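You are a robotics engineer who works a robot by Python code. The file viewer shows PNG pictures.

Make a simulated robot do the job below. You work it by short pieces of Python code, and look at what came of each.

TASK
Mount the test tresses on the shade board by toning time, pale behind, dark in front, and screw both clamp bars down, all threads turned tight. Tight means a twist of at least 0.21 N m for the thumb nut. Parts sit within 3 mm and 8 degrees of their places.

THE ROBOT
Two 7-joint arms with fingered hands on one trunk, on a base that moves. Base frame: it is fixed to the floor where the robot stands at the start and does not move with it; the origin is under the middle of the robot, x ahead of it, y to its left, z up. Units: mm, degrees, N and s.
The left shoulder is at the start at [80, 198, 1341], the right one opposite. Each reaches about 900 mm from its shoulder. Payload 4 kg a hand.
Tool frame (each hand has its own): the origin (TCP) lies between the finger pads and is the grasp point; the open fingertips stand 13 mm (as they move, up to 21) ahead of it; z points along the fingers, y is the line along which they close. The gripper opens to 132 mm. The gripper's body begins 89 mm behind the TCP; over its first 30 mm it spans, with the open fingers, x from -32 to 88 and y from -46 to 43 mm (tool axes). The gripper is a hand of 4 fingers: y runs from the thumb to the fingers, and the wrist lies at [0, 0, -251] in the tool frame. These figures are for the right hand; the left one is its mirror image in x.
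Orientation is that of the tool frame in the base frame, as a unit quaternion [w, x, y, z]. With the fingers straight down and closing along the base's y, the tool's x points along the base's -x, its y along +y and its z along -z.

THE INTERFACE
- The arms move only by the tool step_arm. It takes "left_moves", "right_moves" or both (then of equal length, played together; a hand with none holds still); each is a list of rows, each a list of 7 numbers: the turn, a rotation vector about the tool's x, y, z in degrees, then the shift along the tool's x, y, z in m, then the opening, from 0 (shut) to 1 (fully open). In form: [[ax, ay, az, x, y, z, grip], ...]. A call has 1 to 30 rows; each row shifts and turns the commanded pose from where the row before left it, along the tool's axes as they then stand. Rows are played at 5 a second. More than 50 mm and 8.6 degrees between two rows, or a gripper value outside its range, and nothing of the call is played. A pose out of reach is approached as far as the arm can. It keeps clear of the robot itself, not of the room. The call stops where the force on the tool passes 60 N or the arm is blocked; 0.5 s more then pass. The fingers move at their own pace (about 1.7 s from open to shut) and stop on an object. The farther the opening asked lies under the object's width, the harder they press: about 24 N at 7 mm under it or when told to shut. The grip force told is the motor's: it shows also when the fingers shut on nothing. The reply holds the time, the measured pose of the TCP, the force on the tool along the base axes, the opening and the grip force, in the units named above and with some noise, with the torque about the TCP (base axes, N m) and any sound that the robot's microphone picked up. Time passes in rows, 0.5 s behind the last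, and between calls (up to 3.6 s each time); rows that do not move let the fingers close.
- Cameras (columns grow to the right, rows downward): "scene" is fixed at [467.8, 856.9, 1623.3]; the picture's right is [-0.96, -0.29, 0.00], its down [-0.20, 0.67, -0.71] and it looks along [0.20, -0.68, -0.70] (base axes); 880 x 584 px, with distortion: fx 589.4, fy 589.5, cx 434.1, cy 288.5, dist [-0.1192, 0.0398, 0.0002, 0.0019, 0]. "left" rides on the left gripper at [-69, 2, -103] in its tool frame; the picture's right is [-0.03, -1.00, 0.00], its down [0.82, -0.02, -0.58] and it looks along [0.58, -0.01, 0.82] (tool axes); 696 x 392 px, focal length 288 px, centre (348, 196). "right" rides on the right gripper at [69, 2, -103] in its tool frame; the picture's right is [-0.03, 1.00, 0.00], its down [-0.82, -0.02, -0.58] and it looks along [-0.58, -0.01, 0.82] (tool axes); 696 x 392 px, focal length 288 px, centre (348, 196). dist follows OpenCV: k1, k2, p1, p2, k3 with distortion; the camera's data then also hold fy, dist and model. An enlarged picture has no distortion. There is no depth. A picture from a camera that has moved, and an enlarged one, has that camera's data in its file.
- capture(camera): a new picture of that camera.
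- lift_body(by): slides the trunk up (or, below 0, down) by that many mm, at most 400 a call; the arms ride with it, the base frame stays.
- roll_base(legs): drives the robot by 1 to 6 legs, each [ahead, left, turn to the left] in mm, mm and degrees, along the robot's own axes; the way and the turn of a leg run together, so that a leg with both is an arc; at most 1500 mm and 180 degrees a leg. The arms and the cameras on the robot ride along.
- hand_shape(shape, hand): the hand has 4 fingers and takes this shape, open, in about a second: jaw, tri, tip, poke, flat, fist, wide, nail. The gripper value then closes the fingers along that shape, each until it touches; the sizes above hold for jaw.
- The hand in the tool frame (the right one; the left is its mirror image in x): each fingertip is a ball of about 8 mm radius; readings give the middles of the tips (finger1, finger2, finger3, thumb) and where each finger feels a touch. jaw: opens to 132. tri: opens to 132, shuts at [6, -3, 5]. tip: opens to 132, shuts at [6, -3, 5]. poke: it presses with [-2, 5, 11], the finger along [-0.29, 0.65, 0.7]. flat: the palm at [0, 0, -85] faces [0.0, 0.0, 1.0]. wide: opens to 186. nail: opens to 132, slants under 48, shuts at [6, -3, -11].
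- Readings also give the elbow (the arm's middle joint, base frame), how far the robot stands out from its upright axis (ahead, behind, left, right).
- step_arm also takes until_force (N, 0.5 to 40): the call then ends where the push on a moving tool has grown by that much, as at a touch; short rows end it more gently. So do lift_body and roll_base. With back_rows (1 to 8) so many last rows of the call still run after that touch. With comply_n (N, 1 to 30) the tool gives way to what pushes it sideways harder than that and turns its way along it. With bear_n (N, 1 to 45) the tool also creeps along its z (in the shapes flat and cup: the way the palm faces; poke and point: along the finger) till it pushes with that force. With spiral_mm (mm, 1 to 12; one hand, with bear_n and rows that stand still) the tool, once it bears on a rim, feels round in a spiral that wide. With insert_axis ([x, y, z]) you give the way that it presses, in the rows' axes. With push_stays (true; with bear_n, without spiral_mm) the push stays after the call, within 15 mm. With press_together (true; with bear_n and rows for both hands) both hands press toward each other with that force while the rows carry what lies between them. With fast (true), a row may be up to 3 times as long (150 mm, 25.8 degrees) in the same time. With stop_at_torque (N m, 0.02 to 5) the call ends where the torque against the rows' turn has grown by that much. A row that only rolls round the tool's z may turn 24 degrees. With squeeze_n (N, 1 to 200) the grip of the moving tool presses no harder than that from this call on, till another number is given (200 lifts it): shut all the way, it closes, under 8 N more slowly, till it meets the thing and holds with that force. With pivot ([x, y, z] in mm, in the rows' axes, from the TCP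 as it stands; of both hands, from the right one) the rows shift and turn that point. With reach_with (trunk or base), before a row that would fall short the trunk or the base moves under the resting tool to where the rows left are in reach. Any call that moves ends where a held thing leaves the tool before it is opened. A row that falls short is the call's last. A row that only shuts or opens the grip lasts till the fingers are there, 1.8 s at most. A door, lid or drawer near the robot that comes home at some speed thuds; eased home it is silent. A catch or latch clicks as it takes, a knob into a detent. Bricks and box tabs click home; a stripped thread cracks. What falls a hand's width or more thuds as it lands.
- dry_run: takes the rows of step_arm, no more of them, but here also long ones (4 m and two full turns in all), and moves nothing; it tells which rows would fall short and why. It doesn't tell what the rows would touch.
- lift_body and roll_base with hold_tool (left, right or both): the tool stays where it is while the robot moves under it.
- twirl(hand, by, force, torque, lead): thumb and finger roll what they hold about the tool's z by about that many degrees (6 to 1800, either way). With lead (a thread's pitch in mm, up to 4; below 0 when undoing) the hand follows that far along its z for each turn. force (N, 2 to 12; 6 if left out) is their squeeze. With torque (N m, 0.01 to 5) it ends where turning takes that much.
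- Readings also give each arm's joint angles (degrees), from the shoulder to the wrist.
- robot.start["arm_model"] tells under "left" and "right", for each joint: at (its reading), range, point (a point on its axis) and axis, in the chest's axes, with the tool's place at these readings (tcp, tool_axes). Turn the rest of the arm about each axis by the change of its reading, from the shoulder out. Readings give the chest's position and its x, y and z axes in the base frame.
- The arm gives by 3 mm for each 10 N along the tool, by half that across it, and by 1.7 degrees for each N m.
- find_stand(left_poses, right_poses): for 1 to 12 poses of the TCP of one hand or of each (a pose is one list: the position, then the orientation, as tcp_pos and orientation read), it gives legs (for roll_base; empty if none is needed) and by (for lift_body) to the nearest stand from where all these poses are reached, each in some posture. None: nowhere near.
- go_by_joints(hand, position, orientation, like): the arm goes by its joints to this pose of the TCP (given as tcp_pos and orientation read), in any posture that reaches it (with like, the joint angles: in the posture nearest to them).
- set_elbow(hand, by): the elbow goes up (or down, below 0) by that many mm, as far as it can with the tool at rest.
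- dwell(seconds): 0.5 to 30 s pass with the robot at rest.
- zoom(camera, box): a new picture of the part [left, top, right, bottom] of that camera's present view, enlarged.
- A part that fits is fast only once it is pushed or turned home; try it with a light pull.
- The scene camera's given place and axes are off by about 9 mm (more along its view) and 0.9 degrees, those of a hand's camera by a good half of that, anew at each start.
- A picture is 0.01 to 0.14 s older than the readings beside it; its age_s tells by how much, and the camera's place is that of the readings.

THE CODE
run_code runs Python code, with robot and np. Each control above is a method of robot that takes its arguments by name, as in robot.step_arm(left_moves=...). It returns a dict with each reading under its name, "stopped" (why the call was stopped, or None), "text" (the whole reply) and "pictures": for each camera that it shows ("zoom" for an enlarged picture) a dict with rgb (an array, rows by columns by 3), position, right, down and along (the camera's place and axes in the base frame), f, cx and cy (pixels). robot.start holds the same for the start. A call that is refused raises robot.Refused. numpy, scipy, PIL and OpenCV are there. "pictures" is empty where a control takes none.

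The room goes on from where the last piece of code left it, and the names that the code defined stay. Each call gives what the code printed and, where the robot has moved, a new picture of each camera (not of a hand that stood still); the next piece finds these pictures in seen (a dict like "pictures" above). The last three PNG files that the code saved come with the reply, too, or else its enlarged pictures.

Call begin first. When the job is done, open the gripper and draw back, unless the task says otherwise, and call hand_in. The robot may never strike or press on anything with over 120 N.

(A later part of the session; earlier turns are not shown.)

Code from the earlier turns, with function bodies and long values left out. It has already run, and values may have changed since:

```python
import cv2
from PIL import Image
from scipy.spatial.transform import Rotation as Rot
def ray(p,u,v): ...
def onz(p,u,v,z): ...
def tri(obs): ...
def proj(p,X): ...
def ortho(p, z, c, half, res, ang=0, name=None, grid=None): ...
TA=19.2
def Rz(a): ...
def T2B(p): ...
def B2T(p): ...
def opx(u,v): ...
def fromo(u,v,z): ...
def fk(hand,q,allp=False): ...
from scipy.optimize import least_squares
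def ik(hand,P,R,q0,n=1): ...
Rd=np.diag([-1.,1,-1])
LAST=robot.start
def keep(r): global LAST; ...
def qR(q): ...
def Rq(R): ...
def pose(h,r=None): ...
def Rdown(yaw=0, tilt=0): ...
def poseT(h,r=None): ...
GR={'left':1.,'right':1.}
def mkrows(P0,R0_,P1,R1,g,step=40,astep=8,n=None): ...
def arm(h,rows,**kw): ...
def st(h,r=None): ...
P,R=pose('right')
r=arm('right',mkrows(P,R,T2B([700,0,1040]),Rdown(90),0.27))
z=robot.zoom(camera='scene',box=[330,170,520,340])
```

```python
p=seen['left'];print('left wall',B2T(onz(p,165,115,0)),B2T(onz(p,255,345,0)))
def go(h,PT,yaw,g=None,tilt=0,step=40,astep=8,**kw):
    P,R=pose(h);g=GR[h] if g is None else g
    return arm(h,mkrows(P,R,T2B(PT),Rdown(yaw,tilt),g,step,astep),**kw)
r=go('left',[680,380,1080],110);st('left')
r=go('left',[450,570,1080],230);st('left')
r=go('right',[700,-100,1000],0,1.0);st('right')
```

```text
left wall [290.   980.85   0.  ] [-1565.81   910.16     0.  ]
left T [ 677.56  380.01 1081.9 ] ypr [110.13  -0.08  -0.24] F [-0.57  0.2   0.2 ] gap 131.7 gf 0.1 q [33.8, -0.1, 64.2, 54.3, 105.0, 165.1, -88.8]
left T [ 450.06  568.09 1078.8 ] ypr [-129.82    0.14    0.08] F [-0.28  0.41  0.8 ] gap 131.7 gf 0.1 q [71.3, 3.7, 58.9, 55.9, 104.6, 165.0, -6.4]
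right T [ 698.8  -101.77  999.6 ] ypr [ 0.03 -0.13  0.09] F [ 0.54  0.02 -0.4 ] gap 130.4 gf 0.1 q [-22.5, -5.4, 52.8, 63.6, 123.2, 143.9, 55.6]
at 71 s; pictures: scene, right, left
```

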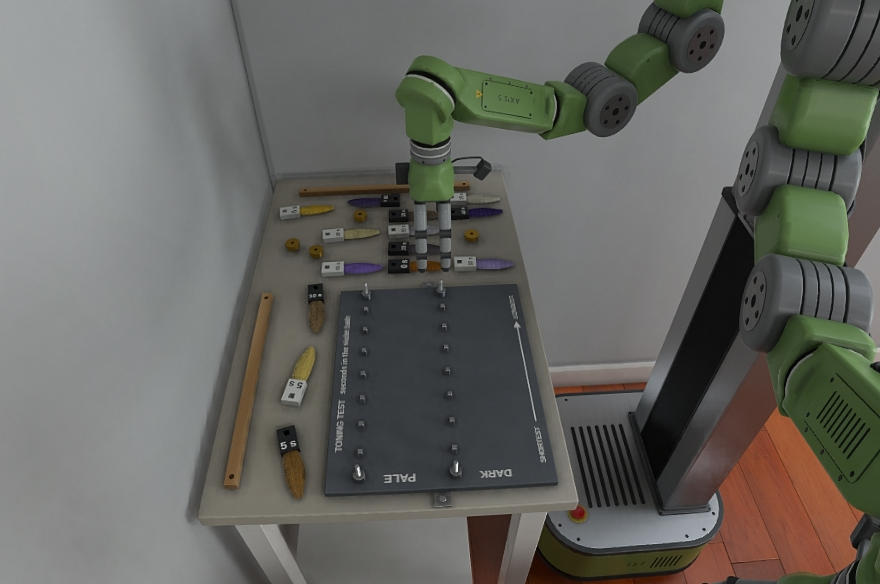

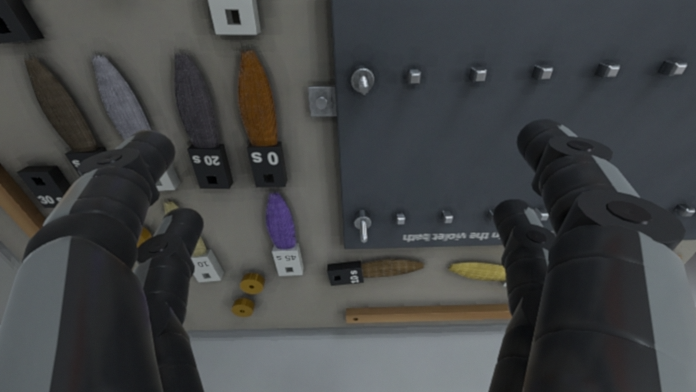

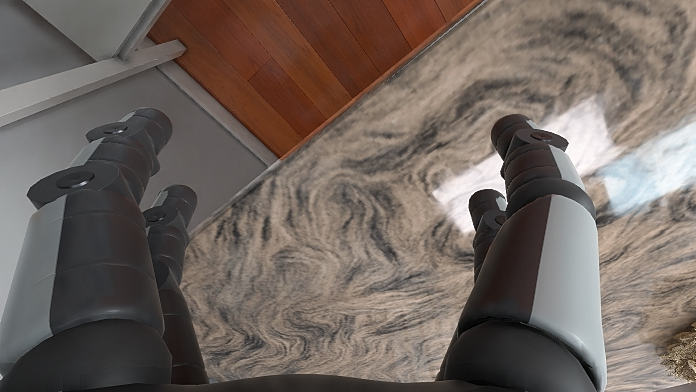

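```python
p=seen['left'];print('left wall',B2T(onz(p,280,160,0)),B2T(onz(p,480,5,0)))
r=go('right',[700,-150,1040],0)
r=keep(robot.roll_base(legs=[[100,0,0]]));print(r['stopped'],B2T([*r['robot x, y, heading'][:2],0]),r['robot x, y, heading'][2])
r=keep(robot.hand_shape(shape='wide',hand='right'))
r=keep(robot.dwell(seconds=2));st('right')
VIEWS=[]
def snap(h='right',wait=0.5,store=True):
    r=keep(robot.dwell(seconds=wait))
    p=robot.capture(camera=h)['pictures'][h];p=dict(p);p['P'],p['R']=pose(h,r);p['h']=h
    if store: VIEWS.append(p)
    return p
def lookpose(X,hh,yaw,tilt=0,h='right'):
    R=Rz(-TA)@Rdown(yaw,tilt);s=1 if h=='right' else -1
    return np.array(X,float)+R@np.array([s*(3.5+0.707*hh),0,-hh])
tgt=[800,-170,882]
for yaw,hh,tilt in [(0,90,0),(45,70,0),(90,90,0),(135,70,0),(170,100,0),(100,130,0),(30,130,0)]:
    PT=lookpose(tgt,hh,yaw,tilt)
    r=go('right',PT,yaw,tilt=tilt);p=snap();print(PT);st('right')
Image.fromarray(np.vstack([np.hstack([VIEWS[i]['rgb'],VIEWS[i+1]['rgb']]) for i in (0,2,4)])).save('v.png')
```

```text
left wall [1041.53  816.4     0.  ] [ 71.31 827.45   0.  ]
None [321.81 -67.17   0.  ] 19.1
right T [ 799.44 -148.78 1042.2 ] ypr [ 0.03  0.   -0.  ] F [-0.25 -0.12 -0.1 ] gap 184.7 gf 0.1 q [-16.4, -12.3, 66.8, 60.0, 116.6, 152.0, 42.7]
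[ 732.87 -170.    972.  ]
right T [ 732.04 -170.21  976.2 ] ypr [ 0.14  0.   -0.  ] F [-0.4   0.67  0.  ] gap 184.7 gf 0.0 q [-15.9, -25.5, 56.8, 78.7, 124.7, 141.9, 50.3]
[ 762.53 -207.47  952.  ]
right T [ 764.24 -208.21  949.1 ] ypr [44.97 -0.11  0.03] F [-1.2  -0.11  1.  ] gap 184.7 gf 0.1 q [-9.0, -21.8, 57.0, 69.9, 131.6, 132.3, 5.5]
[ 800.   -237.13  972.  ]
right T [ 797.38 -238.61  971.9 ] ypr [89.6   0.25 -0.04] F [ 0.07  0.19 -1.  ] gap 184.7 gf 0.1 q [-4.0, -18.1, 65.3, 57.3, 131.7, 132.2, -44.2]
[ 837.47 -207.47  952.  ]
right T [ 838.71 -206.3   952.  ] ypr [135.51   0.04   0.16] F [-0.23 -0.66  0.8 ] gap 184.7 gf 0.0 q [-7.8, -7.3, 61.1, 45.1, 137.8, 122.5, -80.1]
[ 873.07 -182.88  982.  ]
right T [ 872.37 -182.02  983.1 ] ypr [169.75   0.06  -0.22] F [ 0.1   0.28 -0.3 ] gap 184.7 gf 0.1 q [-10.3, 1.8, 63.2, 33.7, 137.7, 122.1, -111.8]
[ 816.57 -263.96 1012.  ]
right T [ 817.79 -263.93 1010.3 ] ypr [100.13  -0.34   0.14] F [-0.09  0.67  0.3 ] gap 184.7 gf 0.1 q [-0.2, -14.8, 69.6, 54.0, 126.8, 139.2, -63.4]
[ 717.37 -217.7  1012.  ]
right T [ 717.2  -217.99 1013.8 ] ypr [30.09 -0.14 -0.22] F [ 0.09 -0.35  0.2 ] gap 184.7 gf 0.2 q [-8.8, -34.6, 68.0, 80.8, 117.0, 151.1, 5.8]
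at 93 s; pictures: scene, right, left, v.png
```

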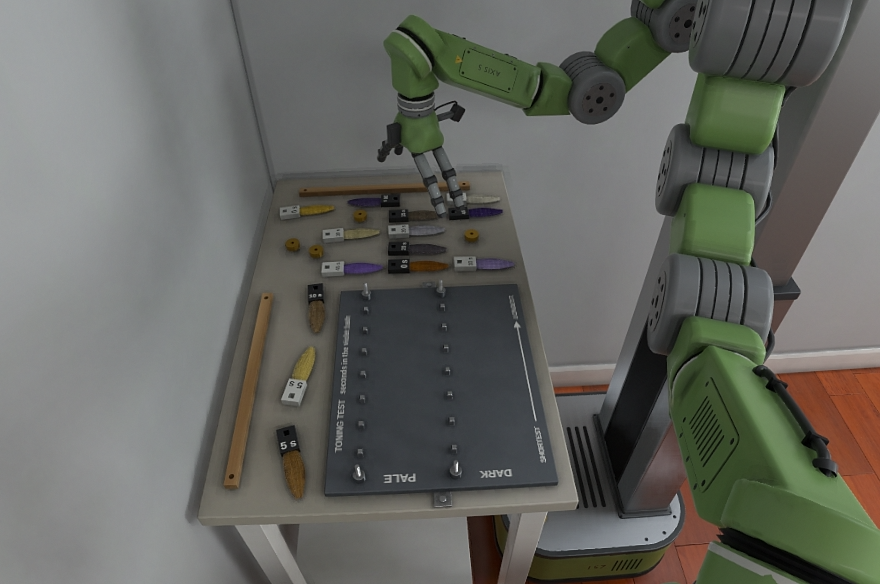

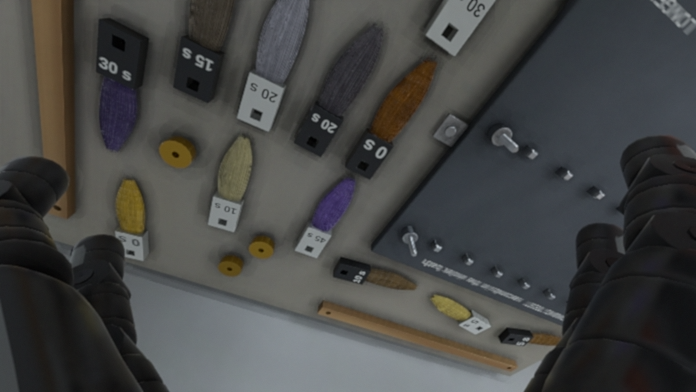

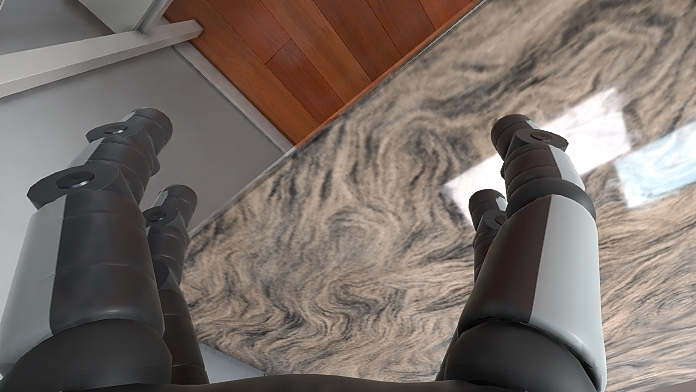

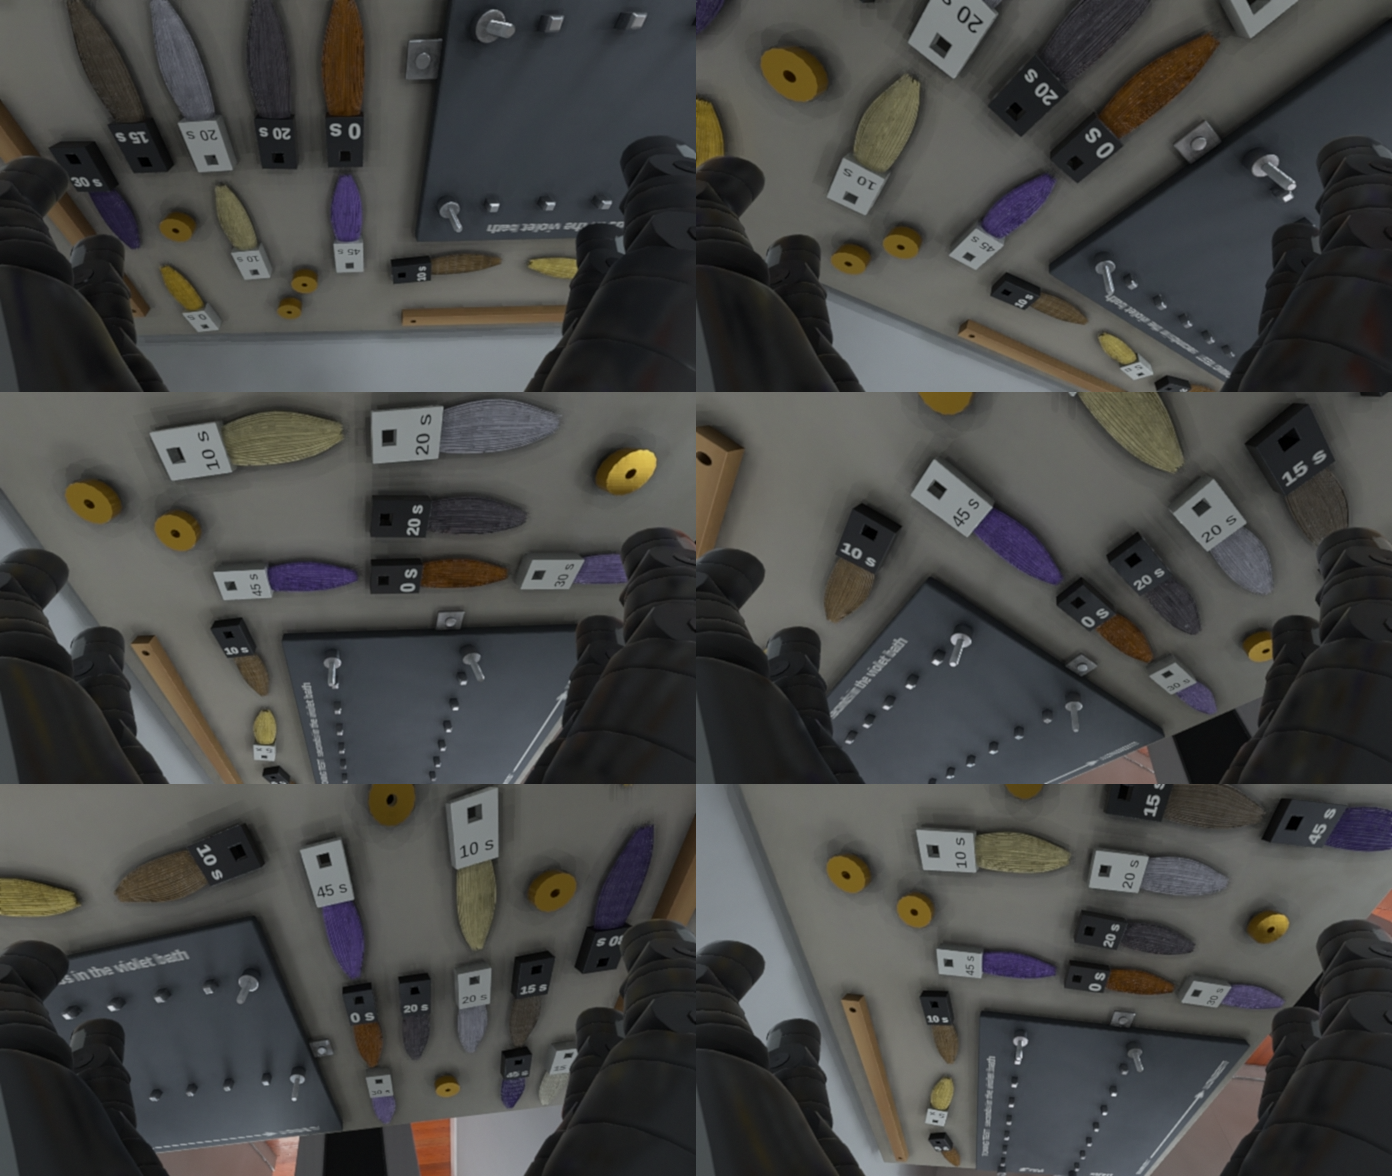

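```python
for tgt,yaw,hh,tilt in [([800,-170,882],-30,80,0),([800,-170,882],-70,90,0),([780,-190,882],0,70,-20),([780,-190,882],0,110,20),([880,-230,882],0,70,0),([720,-260,882],30,90,0),([800,-60,882],0,80,0),([780,50,882],20,90,0),([780,150,882],40,90,0),([700,60,882],30,90,0),([880,50,882],30,90,0)]:
    PT=lookpose(tgt,hh,yaw,tilt)
    r=go('right',PT,yaw,tilt=tilt);p=snap();print(PT);st('right')
Image.fromarray(np.vstack([np.hstack([VIEWS[i]['rgb'],VIEWS[i+1]['rgb']]) for i in (8,10,12,14,16)])).save('v.png')
```

```text
[ 747.99 -139.97  962.  ]
right T [ 747.72 -140.09  961.3 ] ypr [-29.87   0.16   0.2 ] F [ 1.13 -0.39  0.4 ] gap 184.7 gf 0.1 q [-20.0, -10.0, 34.9, 87.6, 120.4, 147.6, 80.0]
[ 777.04 -106.92  972.  ]
right T [ 777.68 -105.74  970.8 ] ypr [-70.02  -0.    -0.16] F [ 0.6 -0.1 -0.2] gap 184.7 gf 0.1 q [-23.1, 2.3, 25.7, 87.0, 115.3, 153.3, 118.4]
[ 754.15 -190.    965.9 ]
right T [ 753.36 -191.4   967.6 ] ypr [ 0.16 20.16  0.35] F [ 0.56 -0.51 -0.3 ] gap 184.7 gf 0.1 q [-9.4, -6.9, 61.7, 43.1, 111.9, 161.7, 28.3]
[ 666.01 -190.    957.57]
right T [ 664.65 -189.2   957.4 ] ypr [ -0.14 -19.87   0.  ] F [-0.13 -0.06 -0.5 ] gap 184.8 gf 0.1 q [-23.2, -41.6, 31.6, 117.6, 137.6, 108.3, 77.4]
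[ 827.01 -230.    952.  ]
right T [ 828.58 -230.2   950.3 ] ypr [-0.09 -0.19 -0.26] F [-0.04 -0.73  0.7 ] gap 184.8 gf 0.0 q [-5.0, -1.0, 37.9, 70.6, 128.4, 136.5, 43.5]
[ 661.86 -293.56  972.  ]
right T [ 662.91 -293.01  974.7 ] ypr [30.09  0.11 -0.01] F [-1.06 -0.9   0.1 ] gap 184.8 gf 0.0 q [5.8, -42.7, 58.1, 95.4, 123.4, 143.5, -2.5]
[739.94 -60.   962.  ]
right T [739.5  -61.84 958.6 ] ypr [-0.09  0.02 -0.11] F [ 1.13 -0.71  0.6 ] gap 184.8 gf 0.0 q [-31.1, -6.4, 37.1, 80.3, 122.9, 144.1, 64.0]
[716.92  27.04 972.  ]
right T [717.08  28.56 972.4 ] ypr [20.06 -0.   -0.11] F [0.51 0.25 0.  ] gap 184.8 gf 0.0 q [-42.8, 1.1, 36.4, 74.3, 121.4, 145.9, 54.2]
[728.58 106.85 972.  ]
right T [728.14 105.93 973.4 ] ypr [39.72 -0.09  0.13] F [-0.04 -0.73  0.8 ] gap 184.8 gf 0.1 q [-48.6, 17.1, 28.1, 62.8, 127.7, 137.8, 46.4]
[641.86  26.44 972.  ]
right T [640.6   25.44 970.9 ] ypr [29.98 -0.23  0.02] F [-1.69 -0.89  0.8 ] gap 184.8 gf 0.1 q [-50.5, -10.1, 40.4, 85.4, 113.8, 155.0, 44.3]
[821.86  16.44 972.  ]
right T [820.29  17.83 972.2 ] ypr [30.09 -0.12 -0.1 ] F [0.35 0.09 0.1 ] gap 184.8 gf 0.0 q [-33.9, 21.1, 23.9, 62.9, 127.8, 137.5, 41.6]
at 116 s; pictures: scene, right, v.png
```

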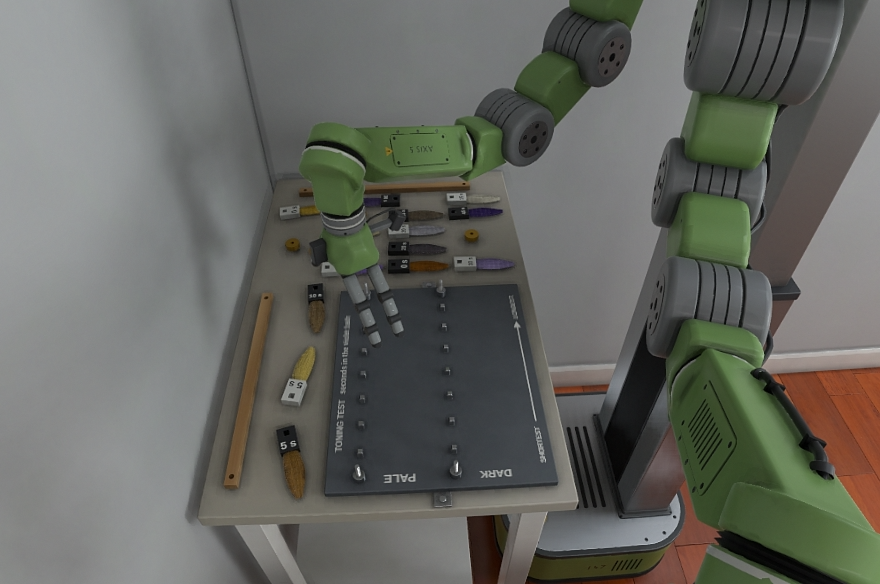

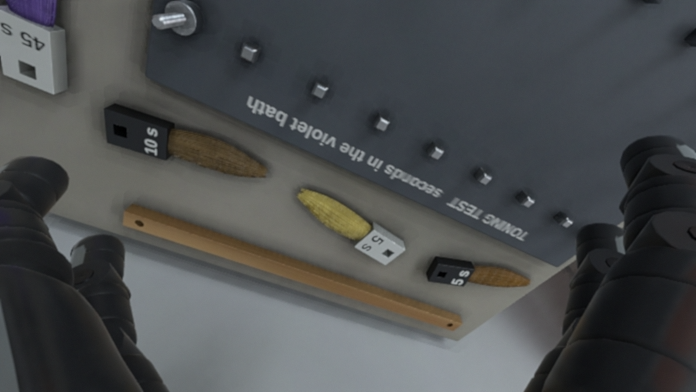

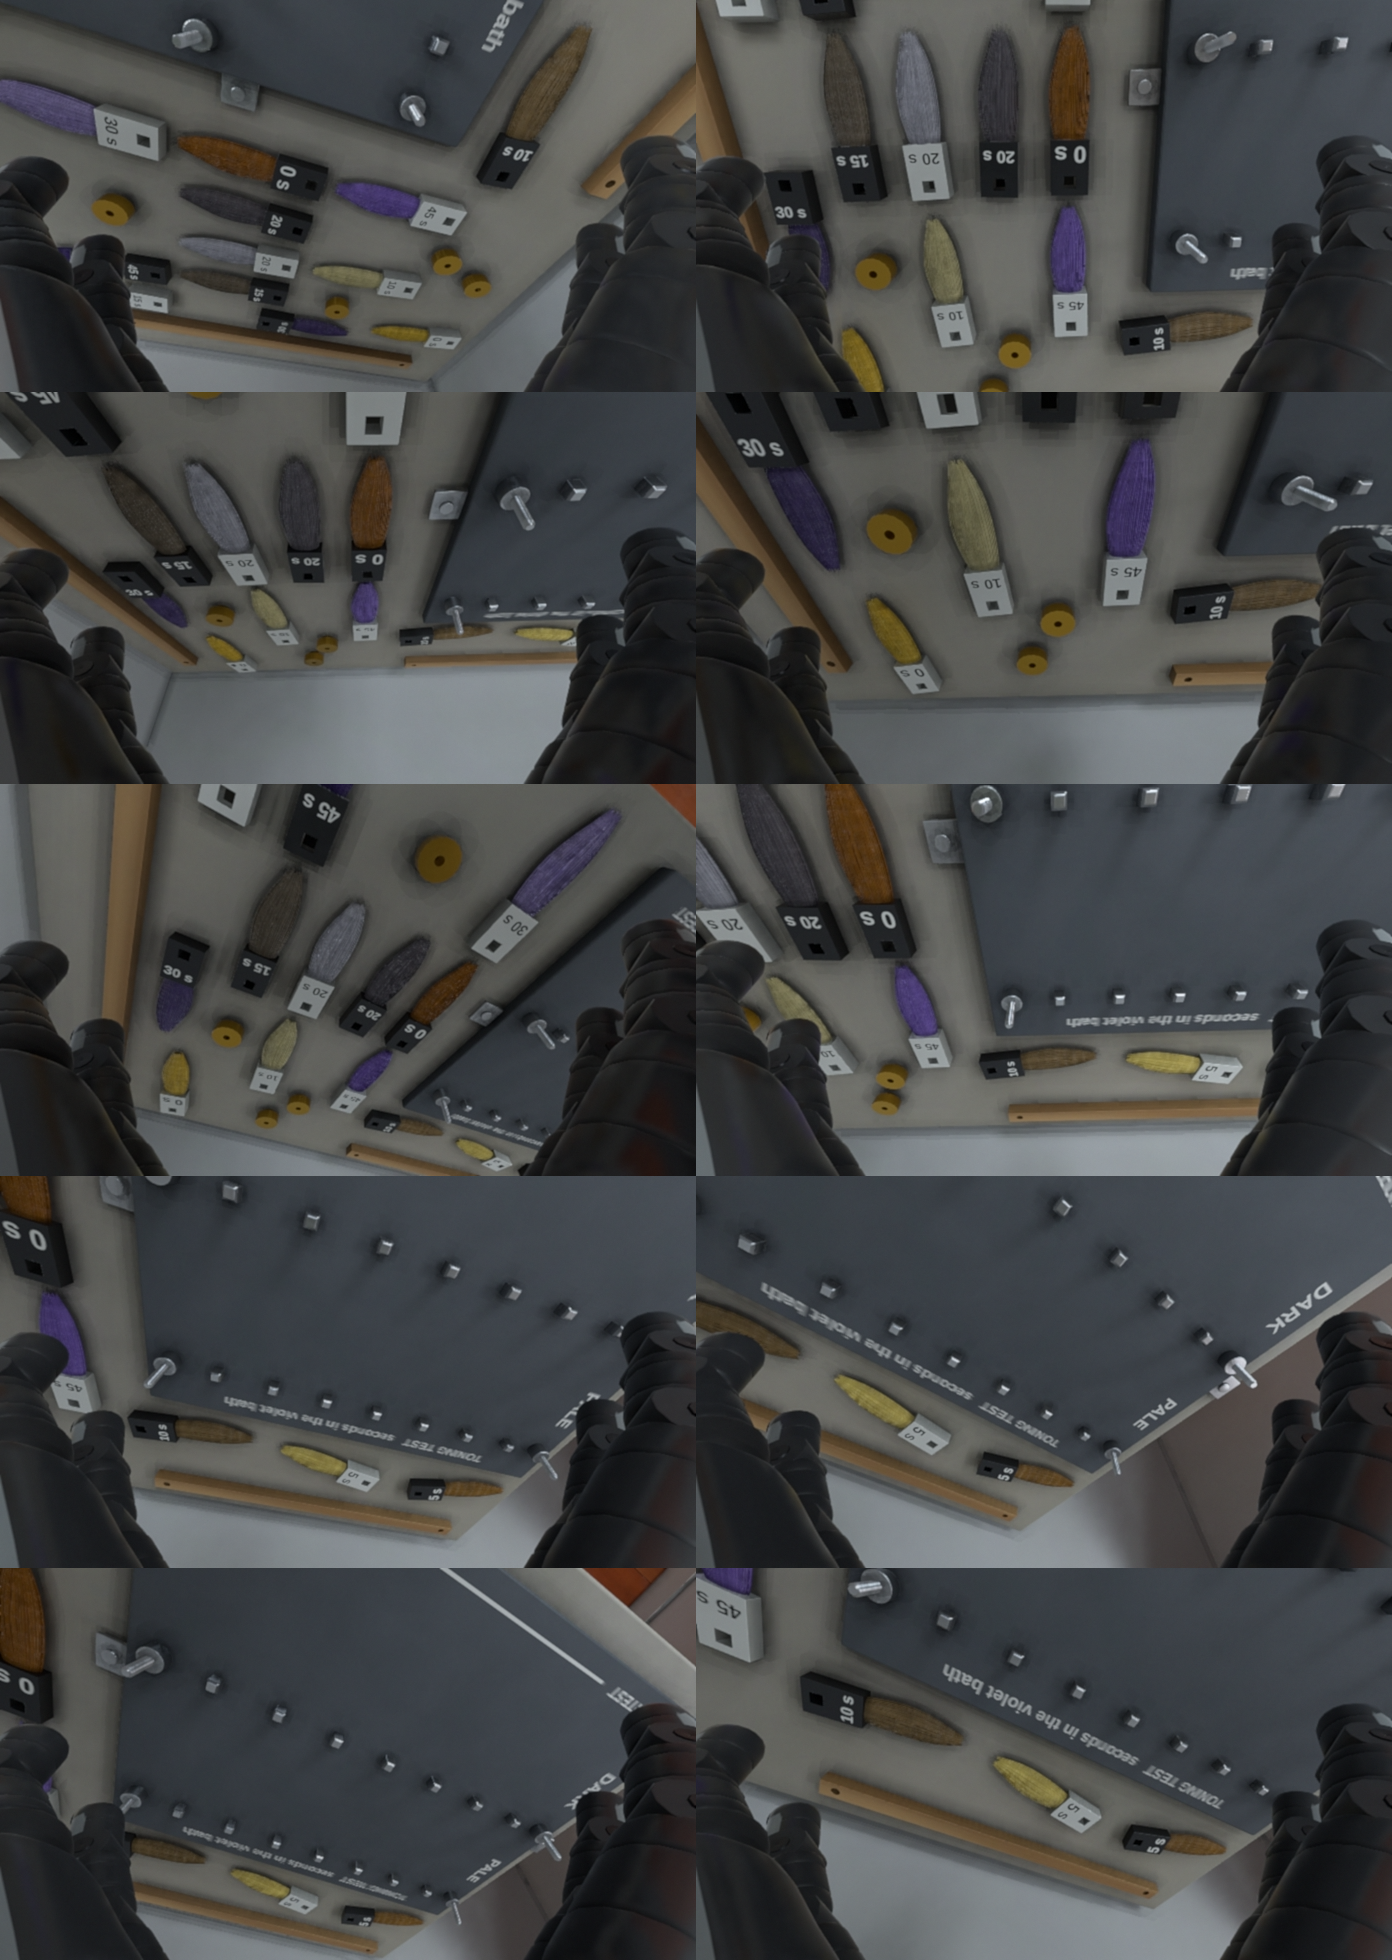

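```python
CAL={'right':np.zeros(7),'left':np.zeros(7)}
def cam(p,c=None):
    # corrected camera in table frame
    c=CAL[p['h']] if c is None else c
    Rn=np.array([p['right'],p['down'],p['along']]).T
    U,_,Vt=np.linalg.svd(Rn);Rn=U@Vt
    Rc=Rz(-TA)@Rn@Rot.from_rotvec(np.radians(c[3:6])).as_matrix()
    pos=Rz(-TA)@(np.array(p['position'])+Rn@c[:3])
    return dict(position=pos,right=Rc[:,0],down=Rc[:,1],along=Rc[:,2],f=p['f']*(1+c[6]/100),cx=p['cx'],cy=p['cy'],rgb=p['rgb'])
from PIL import ImageDraw
def grid(im,c,half,res,stepmm=20,lab=True):
    I=Image.fromarray(im);d=ImageDraw.Draw(I,'RGBA')
    for x in np.arange(np.ceil((c[0]-half[0])/stepmm)*stepmm,c[0]+half[0],stepmm):
        v=(c[0]+half[0]-x)/res;d.line([(0,v),(I.width,v)],fill=(0,255,255,70));d.text((2,v),f'{x:.0f}',fill=(255,255,0))
    for y in np.arange(np.ceil((c[1]-half[1])/stepmm)*stepmm,c[1]+half[1],stepmm):
        u=(c[1]+half[1]-y)/res;d.line([(u,0),(u,I.height)],fill=(0,255,255,70));d.text((u+2,2),f'{y:.0f}',fill=(255,255,0))
    return np.array(I)
c=(800,-220);hf=(230,230)
a=grid(ortho(cam(VIEWS[6]),882,c,hf,.6),c,hf,.6);b=grid(ortho(cam(VIEWS[4]),882,c,hf,.6),c,hf,.6)
Image.fromarray(np.hstack([a,b])).save('o.png')
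c=(800,90);hf=(230,230)
a=grid(ortho(cam(VIEWS[17]),878,c,hf,.6),c,hf,.6);b=grid(ortho(cam(VIEWS[15]),878,c,hf,.6),c,hf,.6)
Image.fromarray(np.hstack([a,b])).save('o2.png')
```

```text
at 116 s; pictures: o.png, o2.png
```

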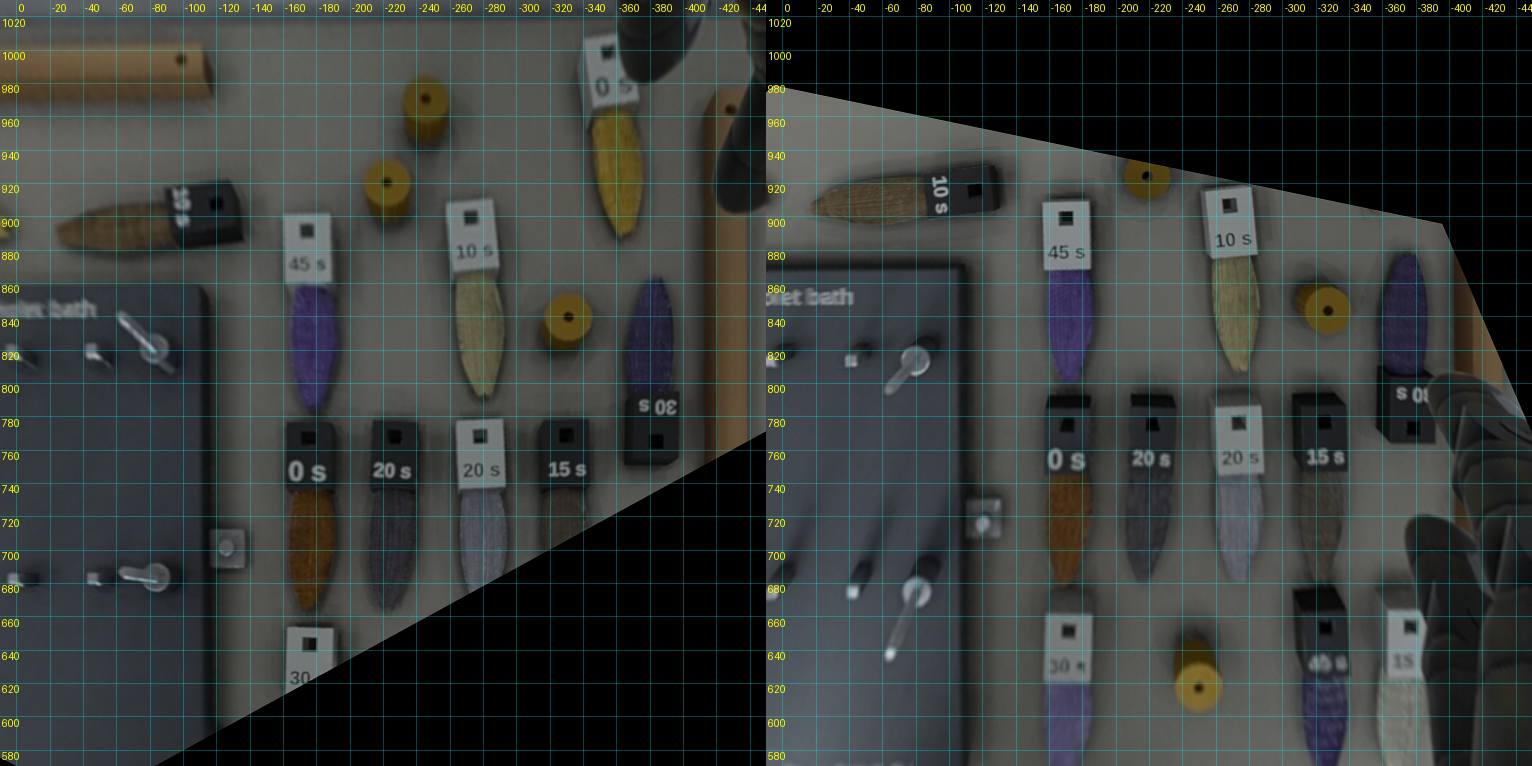

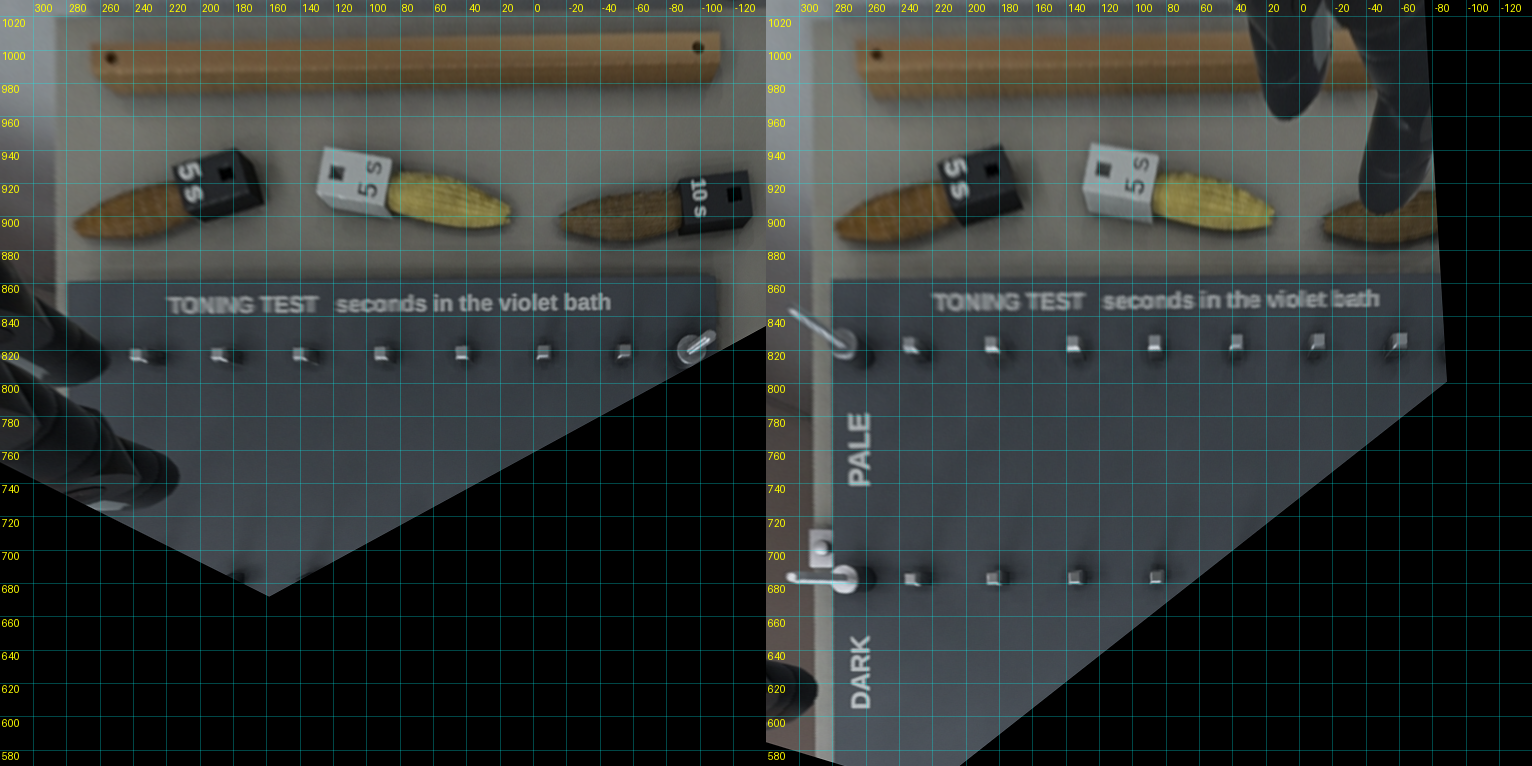

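```python
FEAT={'D0':(6,747,-175,882),'D20':(6,748,-226,882),'P20':(6,748,-279,882),'D15':(6,749,-331,882),'P45':(4,879,-170,882),'P10':(4,886,-270,882),'D10':(4,913,-94,882),'D30':(6,786,-384,882),'P30':(4,630,-170,882),'P5':(17,921,97,878),'D5':(17,920,205,878),'bath':(17,849,-33,878),'violet':(17,848,4,878),'the':(17,848,38,878),'PALE':(15,760,264,878),'DARK':(15,628,264,878),'TEST':(15,849,143,878),'P0':(11,0,0,0)}
del FEAT['P0']
FX={};REF={}
for k,(i,x,y,z) in FEAT.items():
    REF[k]=(i,proj(cam(VIEWS[i],np.zeros(7)),[x,y,z]));FX[k]=np.array([x,y,z],float)
def gray(im): return cv2.cvtColor(im,cv2.COLOR_RGB2GRAY).astype(np.float32)
def fmask(p):
    return None
def match(k,views,search,half=9,res=.25,thr=.8):
    i,uv=REF[k];cr=cam(VIEWS[i]);X=onz(cr,*uv,FX[k][2])
    T=gray(ortho(cr,X[2],X,(half,half),res));out=[]
    for j in views:
        cj=cam(VIEWS[j]);d=X-cj['position']
        if d@cj['along']<30 or np.linalg.norm(d)>400 or -d[2]/np.linalg.norm(d)<0.5: continue
        u=proj(cj,X)
        if not(18<u[0]<678 and 18<u[1]<374): continue
        hs=half+search
        I=gray(ortho(cj,X[2],X,(hs,hs),res))
        m=cv2.matchTemplate(cv2.GaussianBlur(I,(0,0),1.5),cv2.GaussianBlur(T,(0,0),1.5),cv2.TM_CCOEFF_NORMED)
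        _,mx,_,(a,b)=cv2.minMaxLoc(m)
        if mx<thr or a in(0,m.shape[1]-1) or b in(0,m.shape[0]-1): continue
        da=.5*(m[b,a-1]-m[b,a+1])/(m[b,a-1]-2*m[b,a]+m[b,a+1]);db=.5*(m[b-1,a]-m[b+1,a])/(m[b-1,a]-2*m[b,a]+m[b+1,a])
        Y=X+np.array([search-(b+db)*res,search-(a+da)*res,0])
        out.append((k,j,proj(cj,Y),mx))
    return out
def BA(obs,h='right',freef=True,fixX=False):
    ks=sorted({o[0] for o in obs});js=sorted({o[1] for o in obs})
    def f(x):
        cs={j:cam(VIEWS[j],x[:7]) for j in js};X={k:(FX[k] if fixX else x[7+3*n:10+3*n]) for n,k in enumerate(ks)}
        return np.r_[np.concatenate([proj(cs[j],X[k])-uv for k,j,uv,_ in obs]),x[:3]*.01,x[6]*(0.1 if freef else 1000)]
    x0=np.r_[CAL[h],np.concatenate([FX[k] for k in ks])]
    s=least_squares(f,x0,loss='soft_l1',f_scale=.7)
    CAL[h]=s.x[:7]
    if not fixX:
        for n,k in enumerate(ks): FX[k]=s.x[7+3*n:10+3*n]
    e=s.fun[:-4].reshape(-1,2);print('n',len(obs),'rms',np.sqrt((e**2).mean()),'med',np.median(np.abs(e)),'cal',CAL[h])
    return e
for srch in (14,5,3):
    obs=sum([match(k,range(len(VIEWS)),srch) for k in FEAT],[])
    e=BA(obs)
for k in FEAT: print(k,FX[k],sum(o[0]==k for o in obs))
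for j in range(len(VIEWS)):
    m=[i for i,o in enumerate(obs) if o[1]==j]; print(j,len(m),e[m].mean(0),e[m].std(0))
```

```text
n 150 rms 0.556061346224267 med 0.33846491910648524 cal [ 1.29 -1.41  8.55  0.06  0.03  0.31 -0.2 ]
n 150 rms 0.5557385675603871 med 0.3356601751739845 cal [ 1.29 -1.42  8.54  0.06  0.03  0.31 -0.2 ]
n 149 rms 0.55758878488338 med 0.3387147323736315 cal [ 1.29 -1.42  8.55  0.06  0.03  0.31 -0.2 ]
D0 [ 750.18 -171.42  872.71] 14
D20 [ 750.8  -222.9   872.96] 13
P20 [ 750.55 -276.31  872.93] 12
D15 [ 751.34 -328.55  872.9 ] 9
P45 [ 875.89 -171.03  872.76] 15
P10 [ 882.   -271.67  873.27] 11
D10 [910.28 -94.99 872.89] 14
D30 [ 788.19 -381.52  872.99] 7
P30 [ 625.55 -170.69  873.33] 6
P5 [920.96  98.55 873.31] 4
D5 [921.7  206.29 872.49] 3
bath [849.26 -29.53 873.15] 15
violet [848.54   7.2  873.31] 12
the [848.61  40.6  873.7 ] 8
PALE [760.46 262.67 875.06] 2
DARK [  7317.15 -27760.11  28676.34] 0
TEST [848.7  144.73 873.23] 4
0 10 [-1.03  0.34] [0.18 0.11]
1 7 [-0.39  0.05] [0.31 0.25]
2 9 [0.42 0.57] [0.18 0.21]
3 10 [-0.1   0.47] [0.41 0.19]
4 12 [ 0.17 -0.72] [0.2  0.33]
5 8 [ 0.22 -0.13] [0.27 0.21]
6 10 [-0.11  0.31] [0.18 0.11]
7 11 [-0.81  0.16] [0.4  0.09]
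8 9 [ 0.3  -0.99] [0.15 0.48]
9 9 [0.35 0.11] [0.27 0.27]
10 4 [-0.18  0.13] [0.06 0.04]
11 4 [ 0.19 -1.04] [0.08 0.12]
12 8 [ 0.24 -0.35] [0.36 0.2 ]
13 9 [0.45 0.66] [0.67 0.29]
14 9 [-0.38 -0.9 ] [0.13 0.41]
15 7 [-0.06  0.32] [0.18 0.22]
16 5 [ 0.44 -0.27] [0.08 0.22]
17 8 [ 0.38 -0.07] [0.31 0.26]
at 116 s; pictures: none, as the robot has not moved
```

```python
def zoomat(X,w=60,h='right',ref=None,name=None):
    # zoom on table-frame point X; w = width of view in mm
    ref=ref or dict(robot.capture(camera=h)['pictures'][h],h=h)
    c=cam(ref);u,v=proj(c,X);d=(np.array(X)-c['position'])@c['along']
    W=min(696,max(116,w*c['f']/d));H=W*392/696
    l=np.clip(u-W/2,0,696-W);t=np.clip(v-H/2,0,392-H)
    p=dict(robot.zoom(camera=h,box=[int(l),int(t),int(l+W),int(t+H)])['pictures']['zoom']);p['h']=h
    if 'P' in ref: p['P'],p['R']=ref['P'],ref['R']
    if name: Image.fromarray(p['rgb']).save(name)
    return p
def save(ims,name='v.png',cols=2):
    ims=[i['rgb'] if isinstance(i,dict) else i for i in ims]
    H=max(i.shape[0] for i in ims);W=max(i.shape[1] for i in ims)
    rows=-(-len(ims)//cols);O=np.zeros((H*rows,W*min(cols,len(ims)),3),np.uint8)
    for n,i in enumerate(ims): O[n//cols*H:n//cols*H+i.shape[0],n%cols*W:n%cols*W+i.shape[1]]=i
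    Image.fromarray(O).save(name)
r=keep(robot.hand_shape(shape='jaw',hand='right'))
r=go('right',[770,-60,935],0,1.0);p=snap();st('right')
Z1=zoomat([816,-72,888],90,ref=p);Z2=zoomat([816,-48,880],40,ref=p);Z3=zoomat([816,-84,895],60,ref=p);Z4=zoomat([885,-171,873],70,ref=p)
save([Z1,Z2,Z3,Z4]);print(Z1['rgb'].shape,Z1['f'],Z1['cx'],Z1['cy'])
```

```text
right T [772.38 -58.04 936.  ] ypr [0.14 0.34 0.06] F [-0.17 -0.79 -0.2 ] gap 132.0 gf 0.1 q [-29.0, 4.4, 25.5, 79.8, 124.8, 141.9, 63.4]
(392, 696, 3) 1378.6 462.7 157.8
at 119 s; pictures: scene, right, v.png
```

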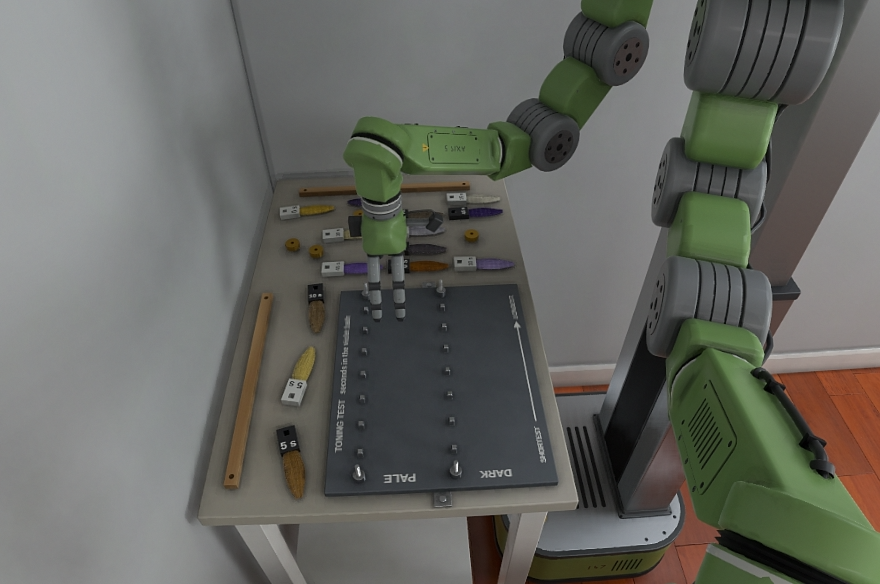

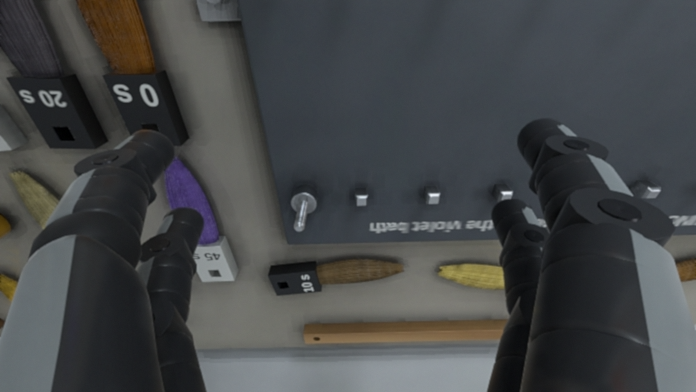

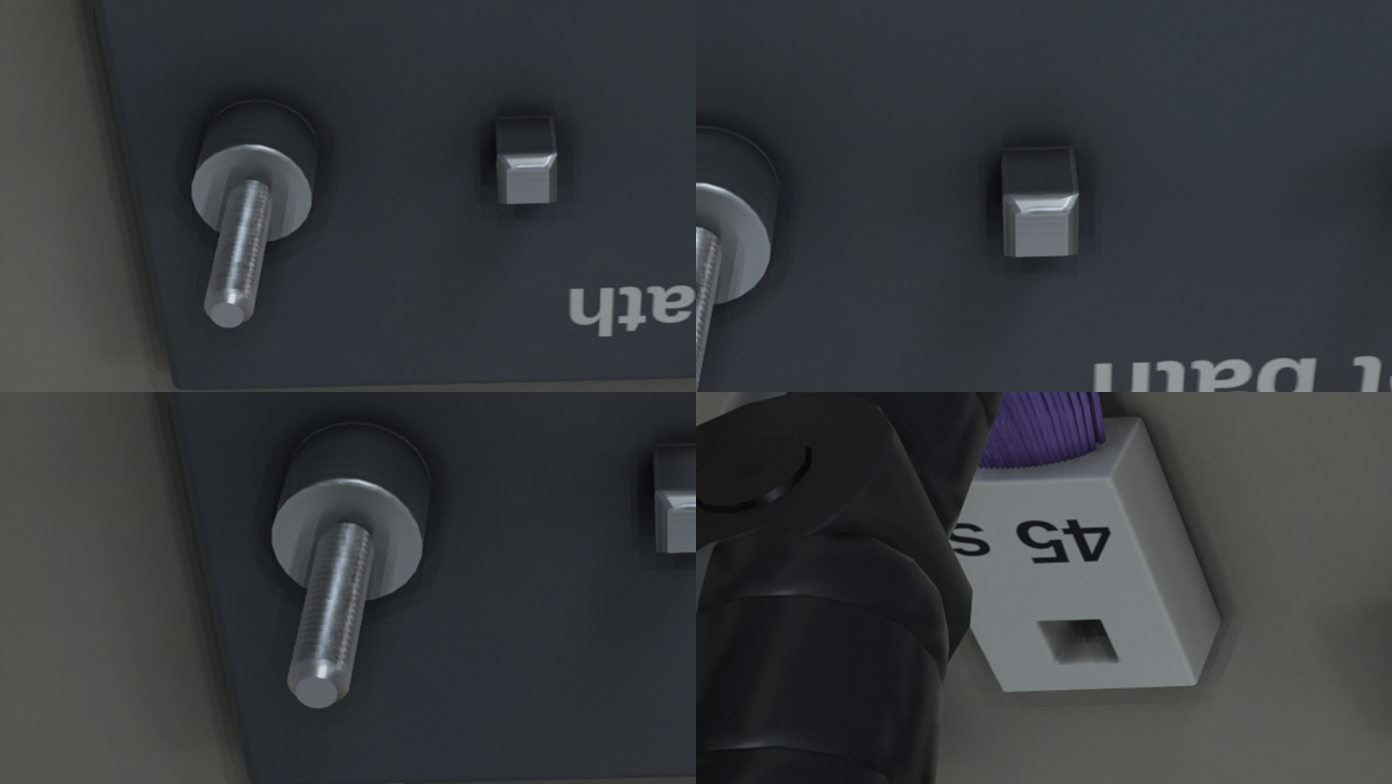

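```python
def vert(c,uv,XY):
    o,d=ray(c,*uv);t=((np.array(XY[:2])-o[:2])@d[:2])/(d[:2]@d[:2]);return o+t*d
c=cam(Z2)
a=onz(c,307,148,873.2);b=onz(c,379,147,873.2);print('peg base',a,b,np.linalg.norm(a-b))
print('shoulder',vert(c,(308,196),a),vert(c,(381,195),b))
w=np.linalg.norm(a-b);ctr=(a+b)/2+[w/2,0,0];print('ctr',ctr,'top',vert(c,(346,234),ctr))
zt=vert(c,(346,234),ctr)[2];print([onz(c,*uv,zt) for uv in [(322,212),(370,212),(320,256),(371,256)]])
c=cam(Z3)
a=onz(c,357,31,873.2);print('collar base near',a);b=vert(c,(349,89),a);print('collar top near',b)
print([onz(c,*uv,b[2]) for uv in [(273,140),(423,150),(348,147)]]);sc=onz(c,348,147,b[2]);print('tip',vert(c,(316,300),sc))
zt=vert(c,(316,300),sc)[2];print([onz(c,*uv,zt-2) for uv in [(288,285),(351,290)]],[onz(c,*uv,zt) for uv in [(296,300),(337,301)]])
c=cam(Z4)
T=[onz(c,*uv,873) for uv in [(415,87),(500,293),(309,299),(340,228),(405,227),(425,270),(361,272)]];print(T)
print(vert(c,(447,26),T[0]),vert(c,(525,226),T[1]))
```

```text
peg base [813.64 -52.62 873.2 ] [813.74 -44.7  873.2 ] 7.920085815835013
shoulder [813.65 -52.74 882.44] [813.77 -45.03 882.4 ]
ctr [817.65 -48.66 873.2 ] top [817.66 -48.79 883.91]
[array([814.72, -51.32, 883.91]), array([814.86, -46.26, 883.91]), array([820.5 , -51.57, 883.91]), array([820.66, -46.1 , 883.91])]
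collar base near [809.97 -85.08 873.2 ]
collar top near [810.1  -84.63 884.2 ]
[array([816.41, -93.42, 884.2 ]), array([818.19, -77.65, 884.2 ]), array([817.56, -85.58, 884.2 ])]
tip [817.54 -85.64 908.65]
[array([817.32, -88.57, 906.65]), array([818.13, -82.62, 906.65])] [array([817.49, -87.53, 908.65]), array([817.73, -83.66, 908.65])]
[array([ 864.7 , -156.74,  873.  ]), array([ 905.15, -156.09,  873.  ]), array([ 905.61, -183.38,  873.  ]), array([ 890.94, -174.45,  873.  ]), array([ 891.01, -165.54,  873.  ]), array([ 899.93, -165.28,  873.  ]), array([ 900.08, -174.31,  873.  ])]
[ 864.78 -156.62  861.57] [ 905.06 -156.25  860.97]
at 119 s; pictures: none, as the robot has not moved
```

```python
r=go('right',[745,60,925],90,0.38);p=snap(store=False);st('right')
r=go('right',[745,60,896],90);p=snap(store=False);st('right');print(LAST['right_fingertips'])
r=go('right',[745,60,880],90,step=1,until_force=2);st('right');print(r['text'])
p=snap(store=False);st('right')
PT0=p
zs=robot.zoom(camera='scene',box=[340,300,470,386])['pictures']['zoom']
r=go('right',[745,60,900],90);st('right')
save([p,zs],cols=1)
```

```text
right T [745.23  59.21 924.  ] ypr [90.08 -0.23 -0.12] F [-0.53  0.29 -0.3 ] gap 50.7 gf 0.0 q [-43.3, 12.0, 26.8, 64.3, 133.4, 129.0, -3.3]
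right T [744.32  59.95 894.8 ] ypr [90.18  0.2   0.28] F [ 0.67  0.4  -0.1 ] gap 50.7 gf 0.0 q [-43.2, 13.5, 22.4, 62.9, 138.3, 122.2, 0.9]
[[17.9, 32.8, 6.3], [-18.5, 32.8, 5.7], [-17.7, -33.9, 5.5], [18.0, -32.8, 4.7]]
STOPPED: stopped in row 12 (right hand): the force on the tool changed by as much as was asked; the commanded pose now lies on the row's line, as far along as the tool got
right T [745.02  60.77 885.9 ] ypr [89.86  0.09 -0.07] F [-0.17 -1.1   0.  ] gap 50.5 gf 0.1 q [-43.4, 14.0, 21.1, 62.2, 139.0, 120.3, 2.5]
clock: 126.1
left_tcp_pos: [331.5, 717.6, 1081.8]
left_orientation: [-0.003, 0.823, 0.568, 0.0]
left_wrist_force: [-0.3, 0.5, -0.2]
left_ft_torque: [0.0, -0.01, 0.0]
left_finger_gap: 131.7
left_gripper_force: 0.0
left_shape: jaw
left_fingertips: [[-17.4, 73.7, 4.7], [18.4, 74.2, 5.3], [18.0, -73.9, 5.5], [-17.8, -73.8, 5.1]]
left_joint angles: [71.3, 2.2, 66.8, 49.7, 104.4, 165.2, -6.7]
left_elbow: [333.3, 426.8, 1218.9]
right_tcp_pos: [683.6, 302.4, 885.9]
right_orientation: [0.001, 0.814, -0.58, 0.0]
right_wrist_force: [0.2, -1.1, 0.0]
right_ft_torque: [0.01, 0.04, -0.01]
right_finger_gap: 50.5
right_gripper_force: 0.1
right_shape: jaw
right_fingertips: [[17.9, 32.8, 6.3], [-18.5, 32.8, 5.7], [-17.7, -33.9, 5.5], [18.0, -32.8, 4.7]]
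right_joint angles: [-43.4, 14.0, 21.1, 62.2, 139.0, 120.3, 2.5]
right_elbow: [542.1, 27.4, 1135.1]
right joints allow a turn about the tool's z of: [170.0, -180.0]
trunk travel left (down, up): [-824.0, 16.0]
robot x, y, heading: [325.7, 42.2, 19.1]
stands out: [495.0, 275.0, 712.0, 291.0]
chest position: [325.6, 42.4, 1413.8]
chest axes: [[0.945, 0.3271, -0.0016], [-0.3271, 0.945, -0.0021], [0.0008, 0.0026, 1.0]]
stopped in row 12 (right hand): the force on the tool changed by as much as was asked; the commanded pose now lies on the row's line, as far along as the tool got
right T [745.59  60.25 887.8 ] ypr [89.86  0.16  0.03] F [-0.72  0.36  0.  ] gap 50.5 gf 0.1 q [-43.3, 14.2, 21.1, 62.1, 139.0, 120.2, 2.4]
right T [745.06  58.43 899.9 ] ypr [89.86  0.07  0.09] F [-0.22  0.29 -0.9 ] gap 50.5 gf 0.0 q [-43.3, 13.2, 23.0, 63.2, 137.3, 123.2, 0.6]
at 127 s; pictures: scene, right, v.png
```

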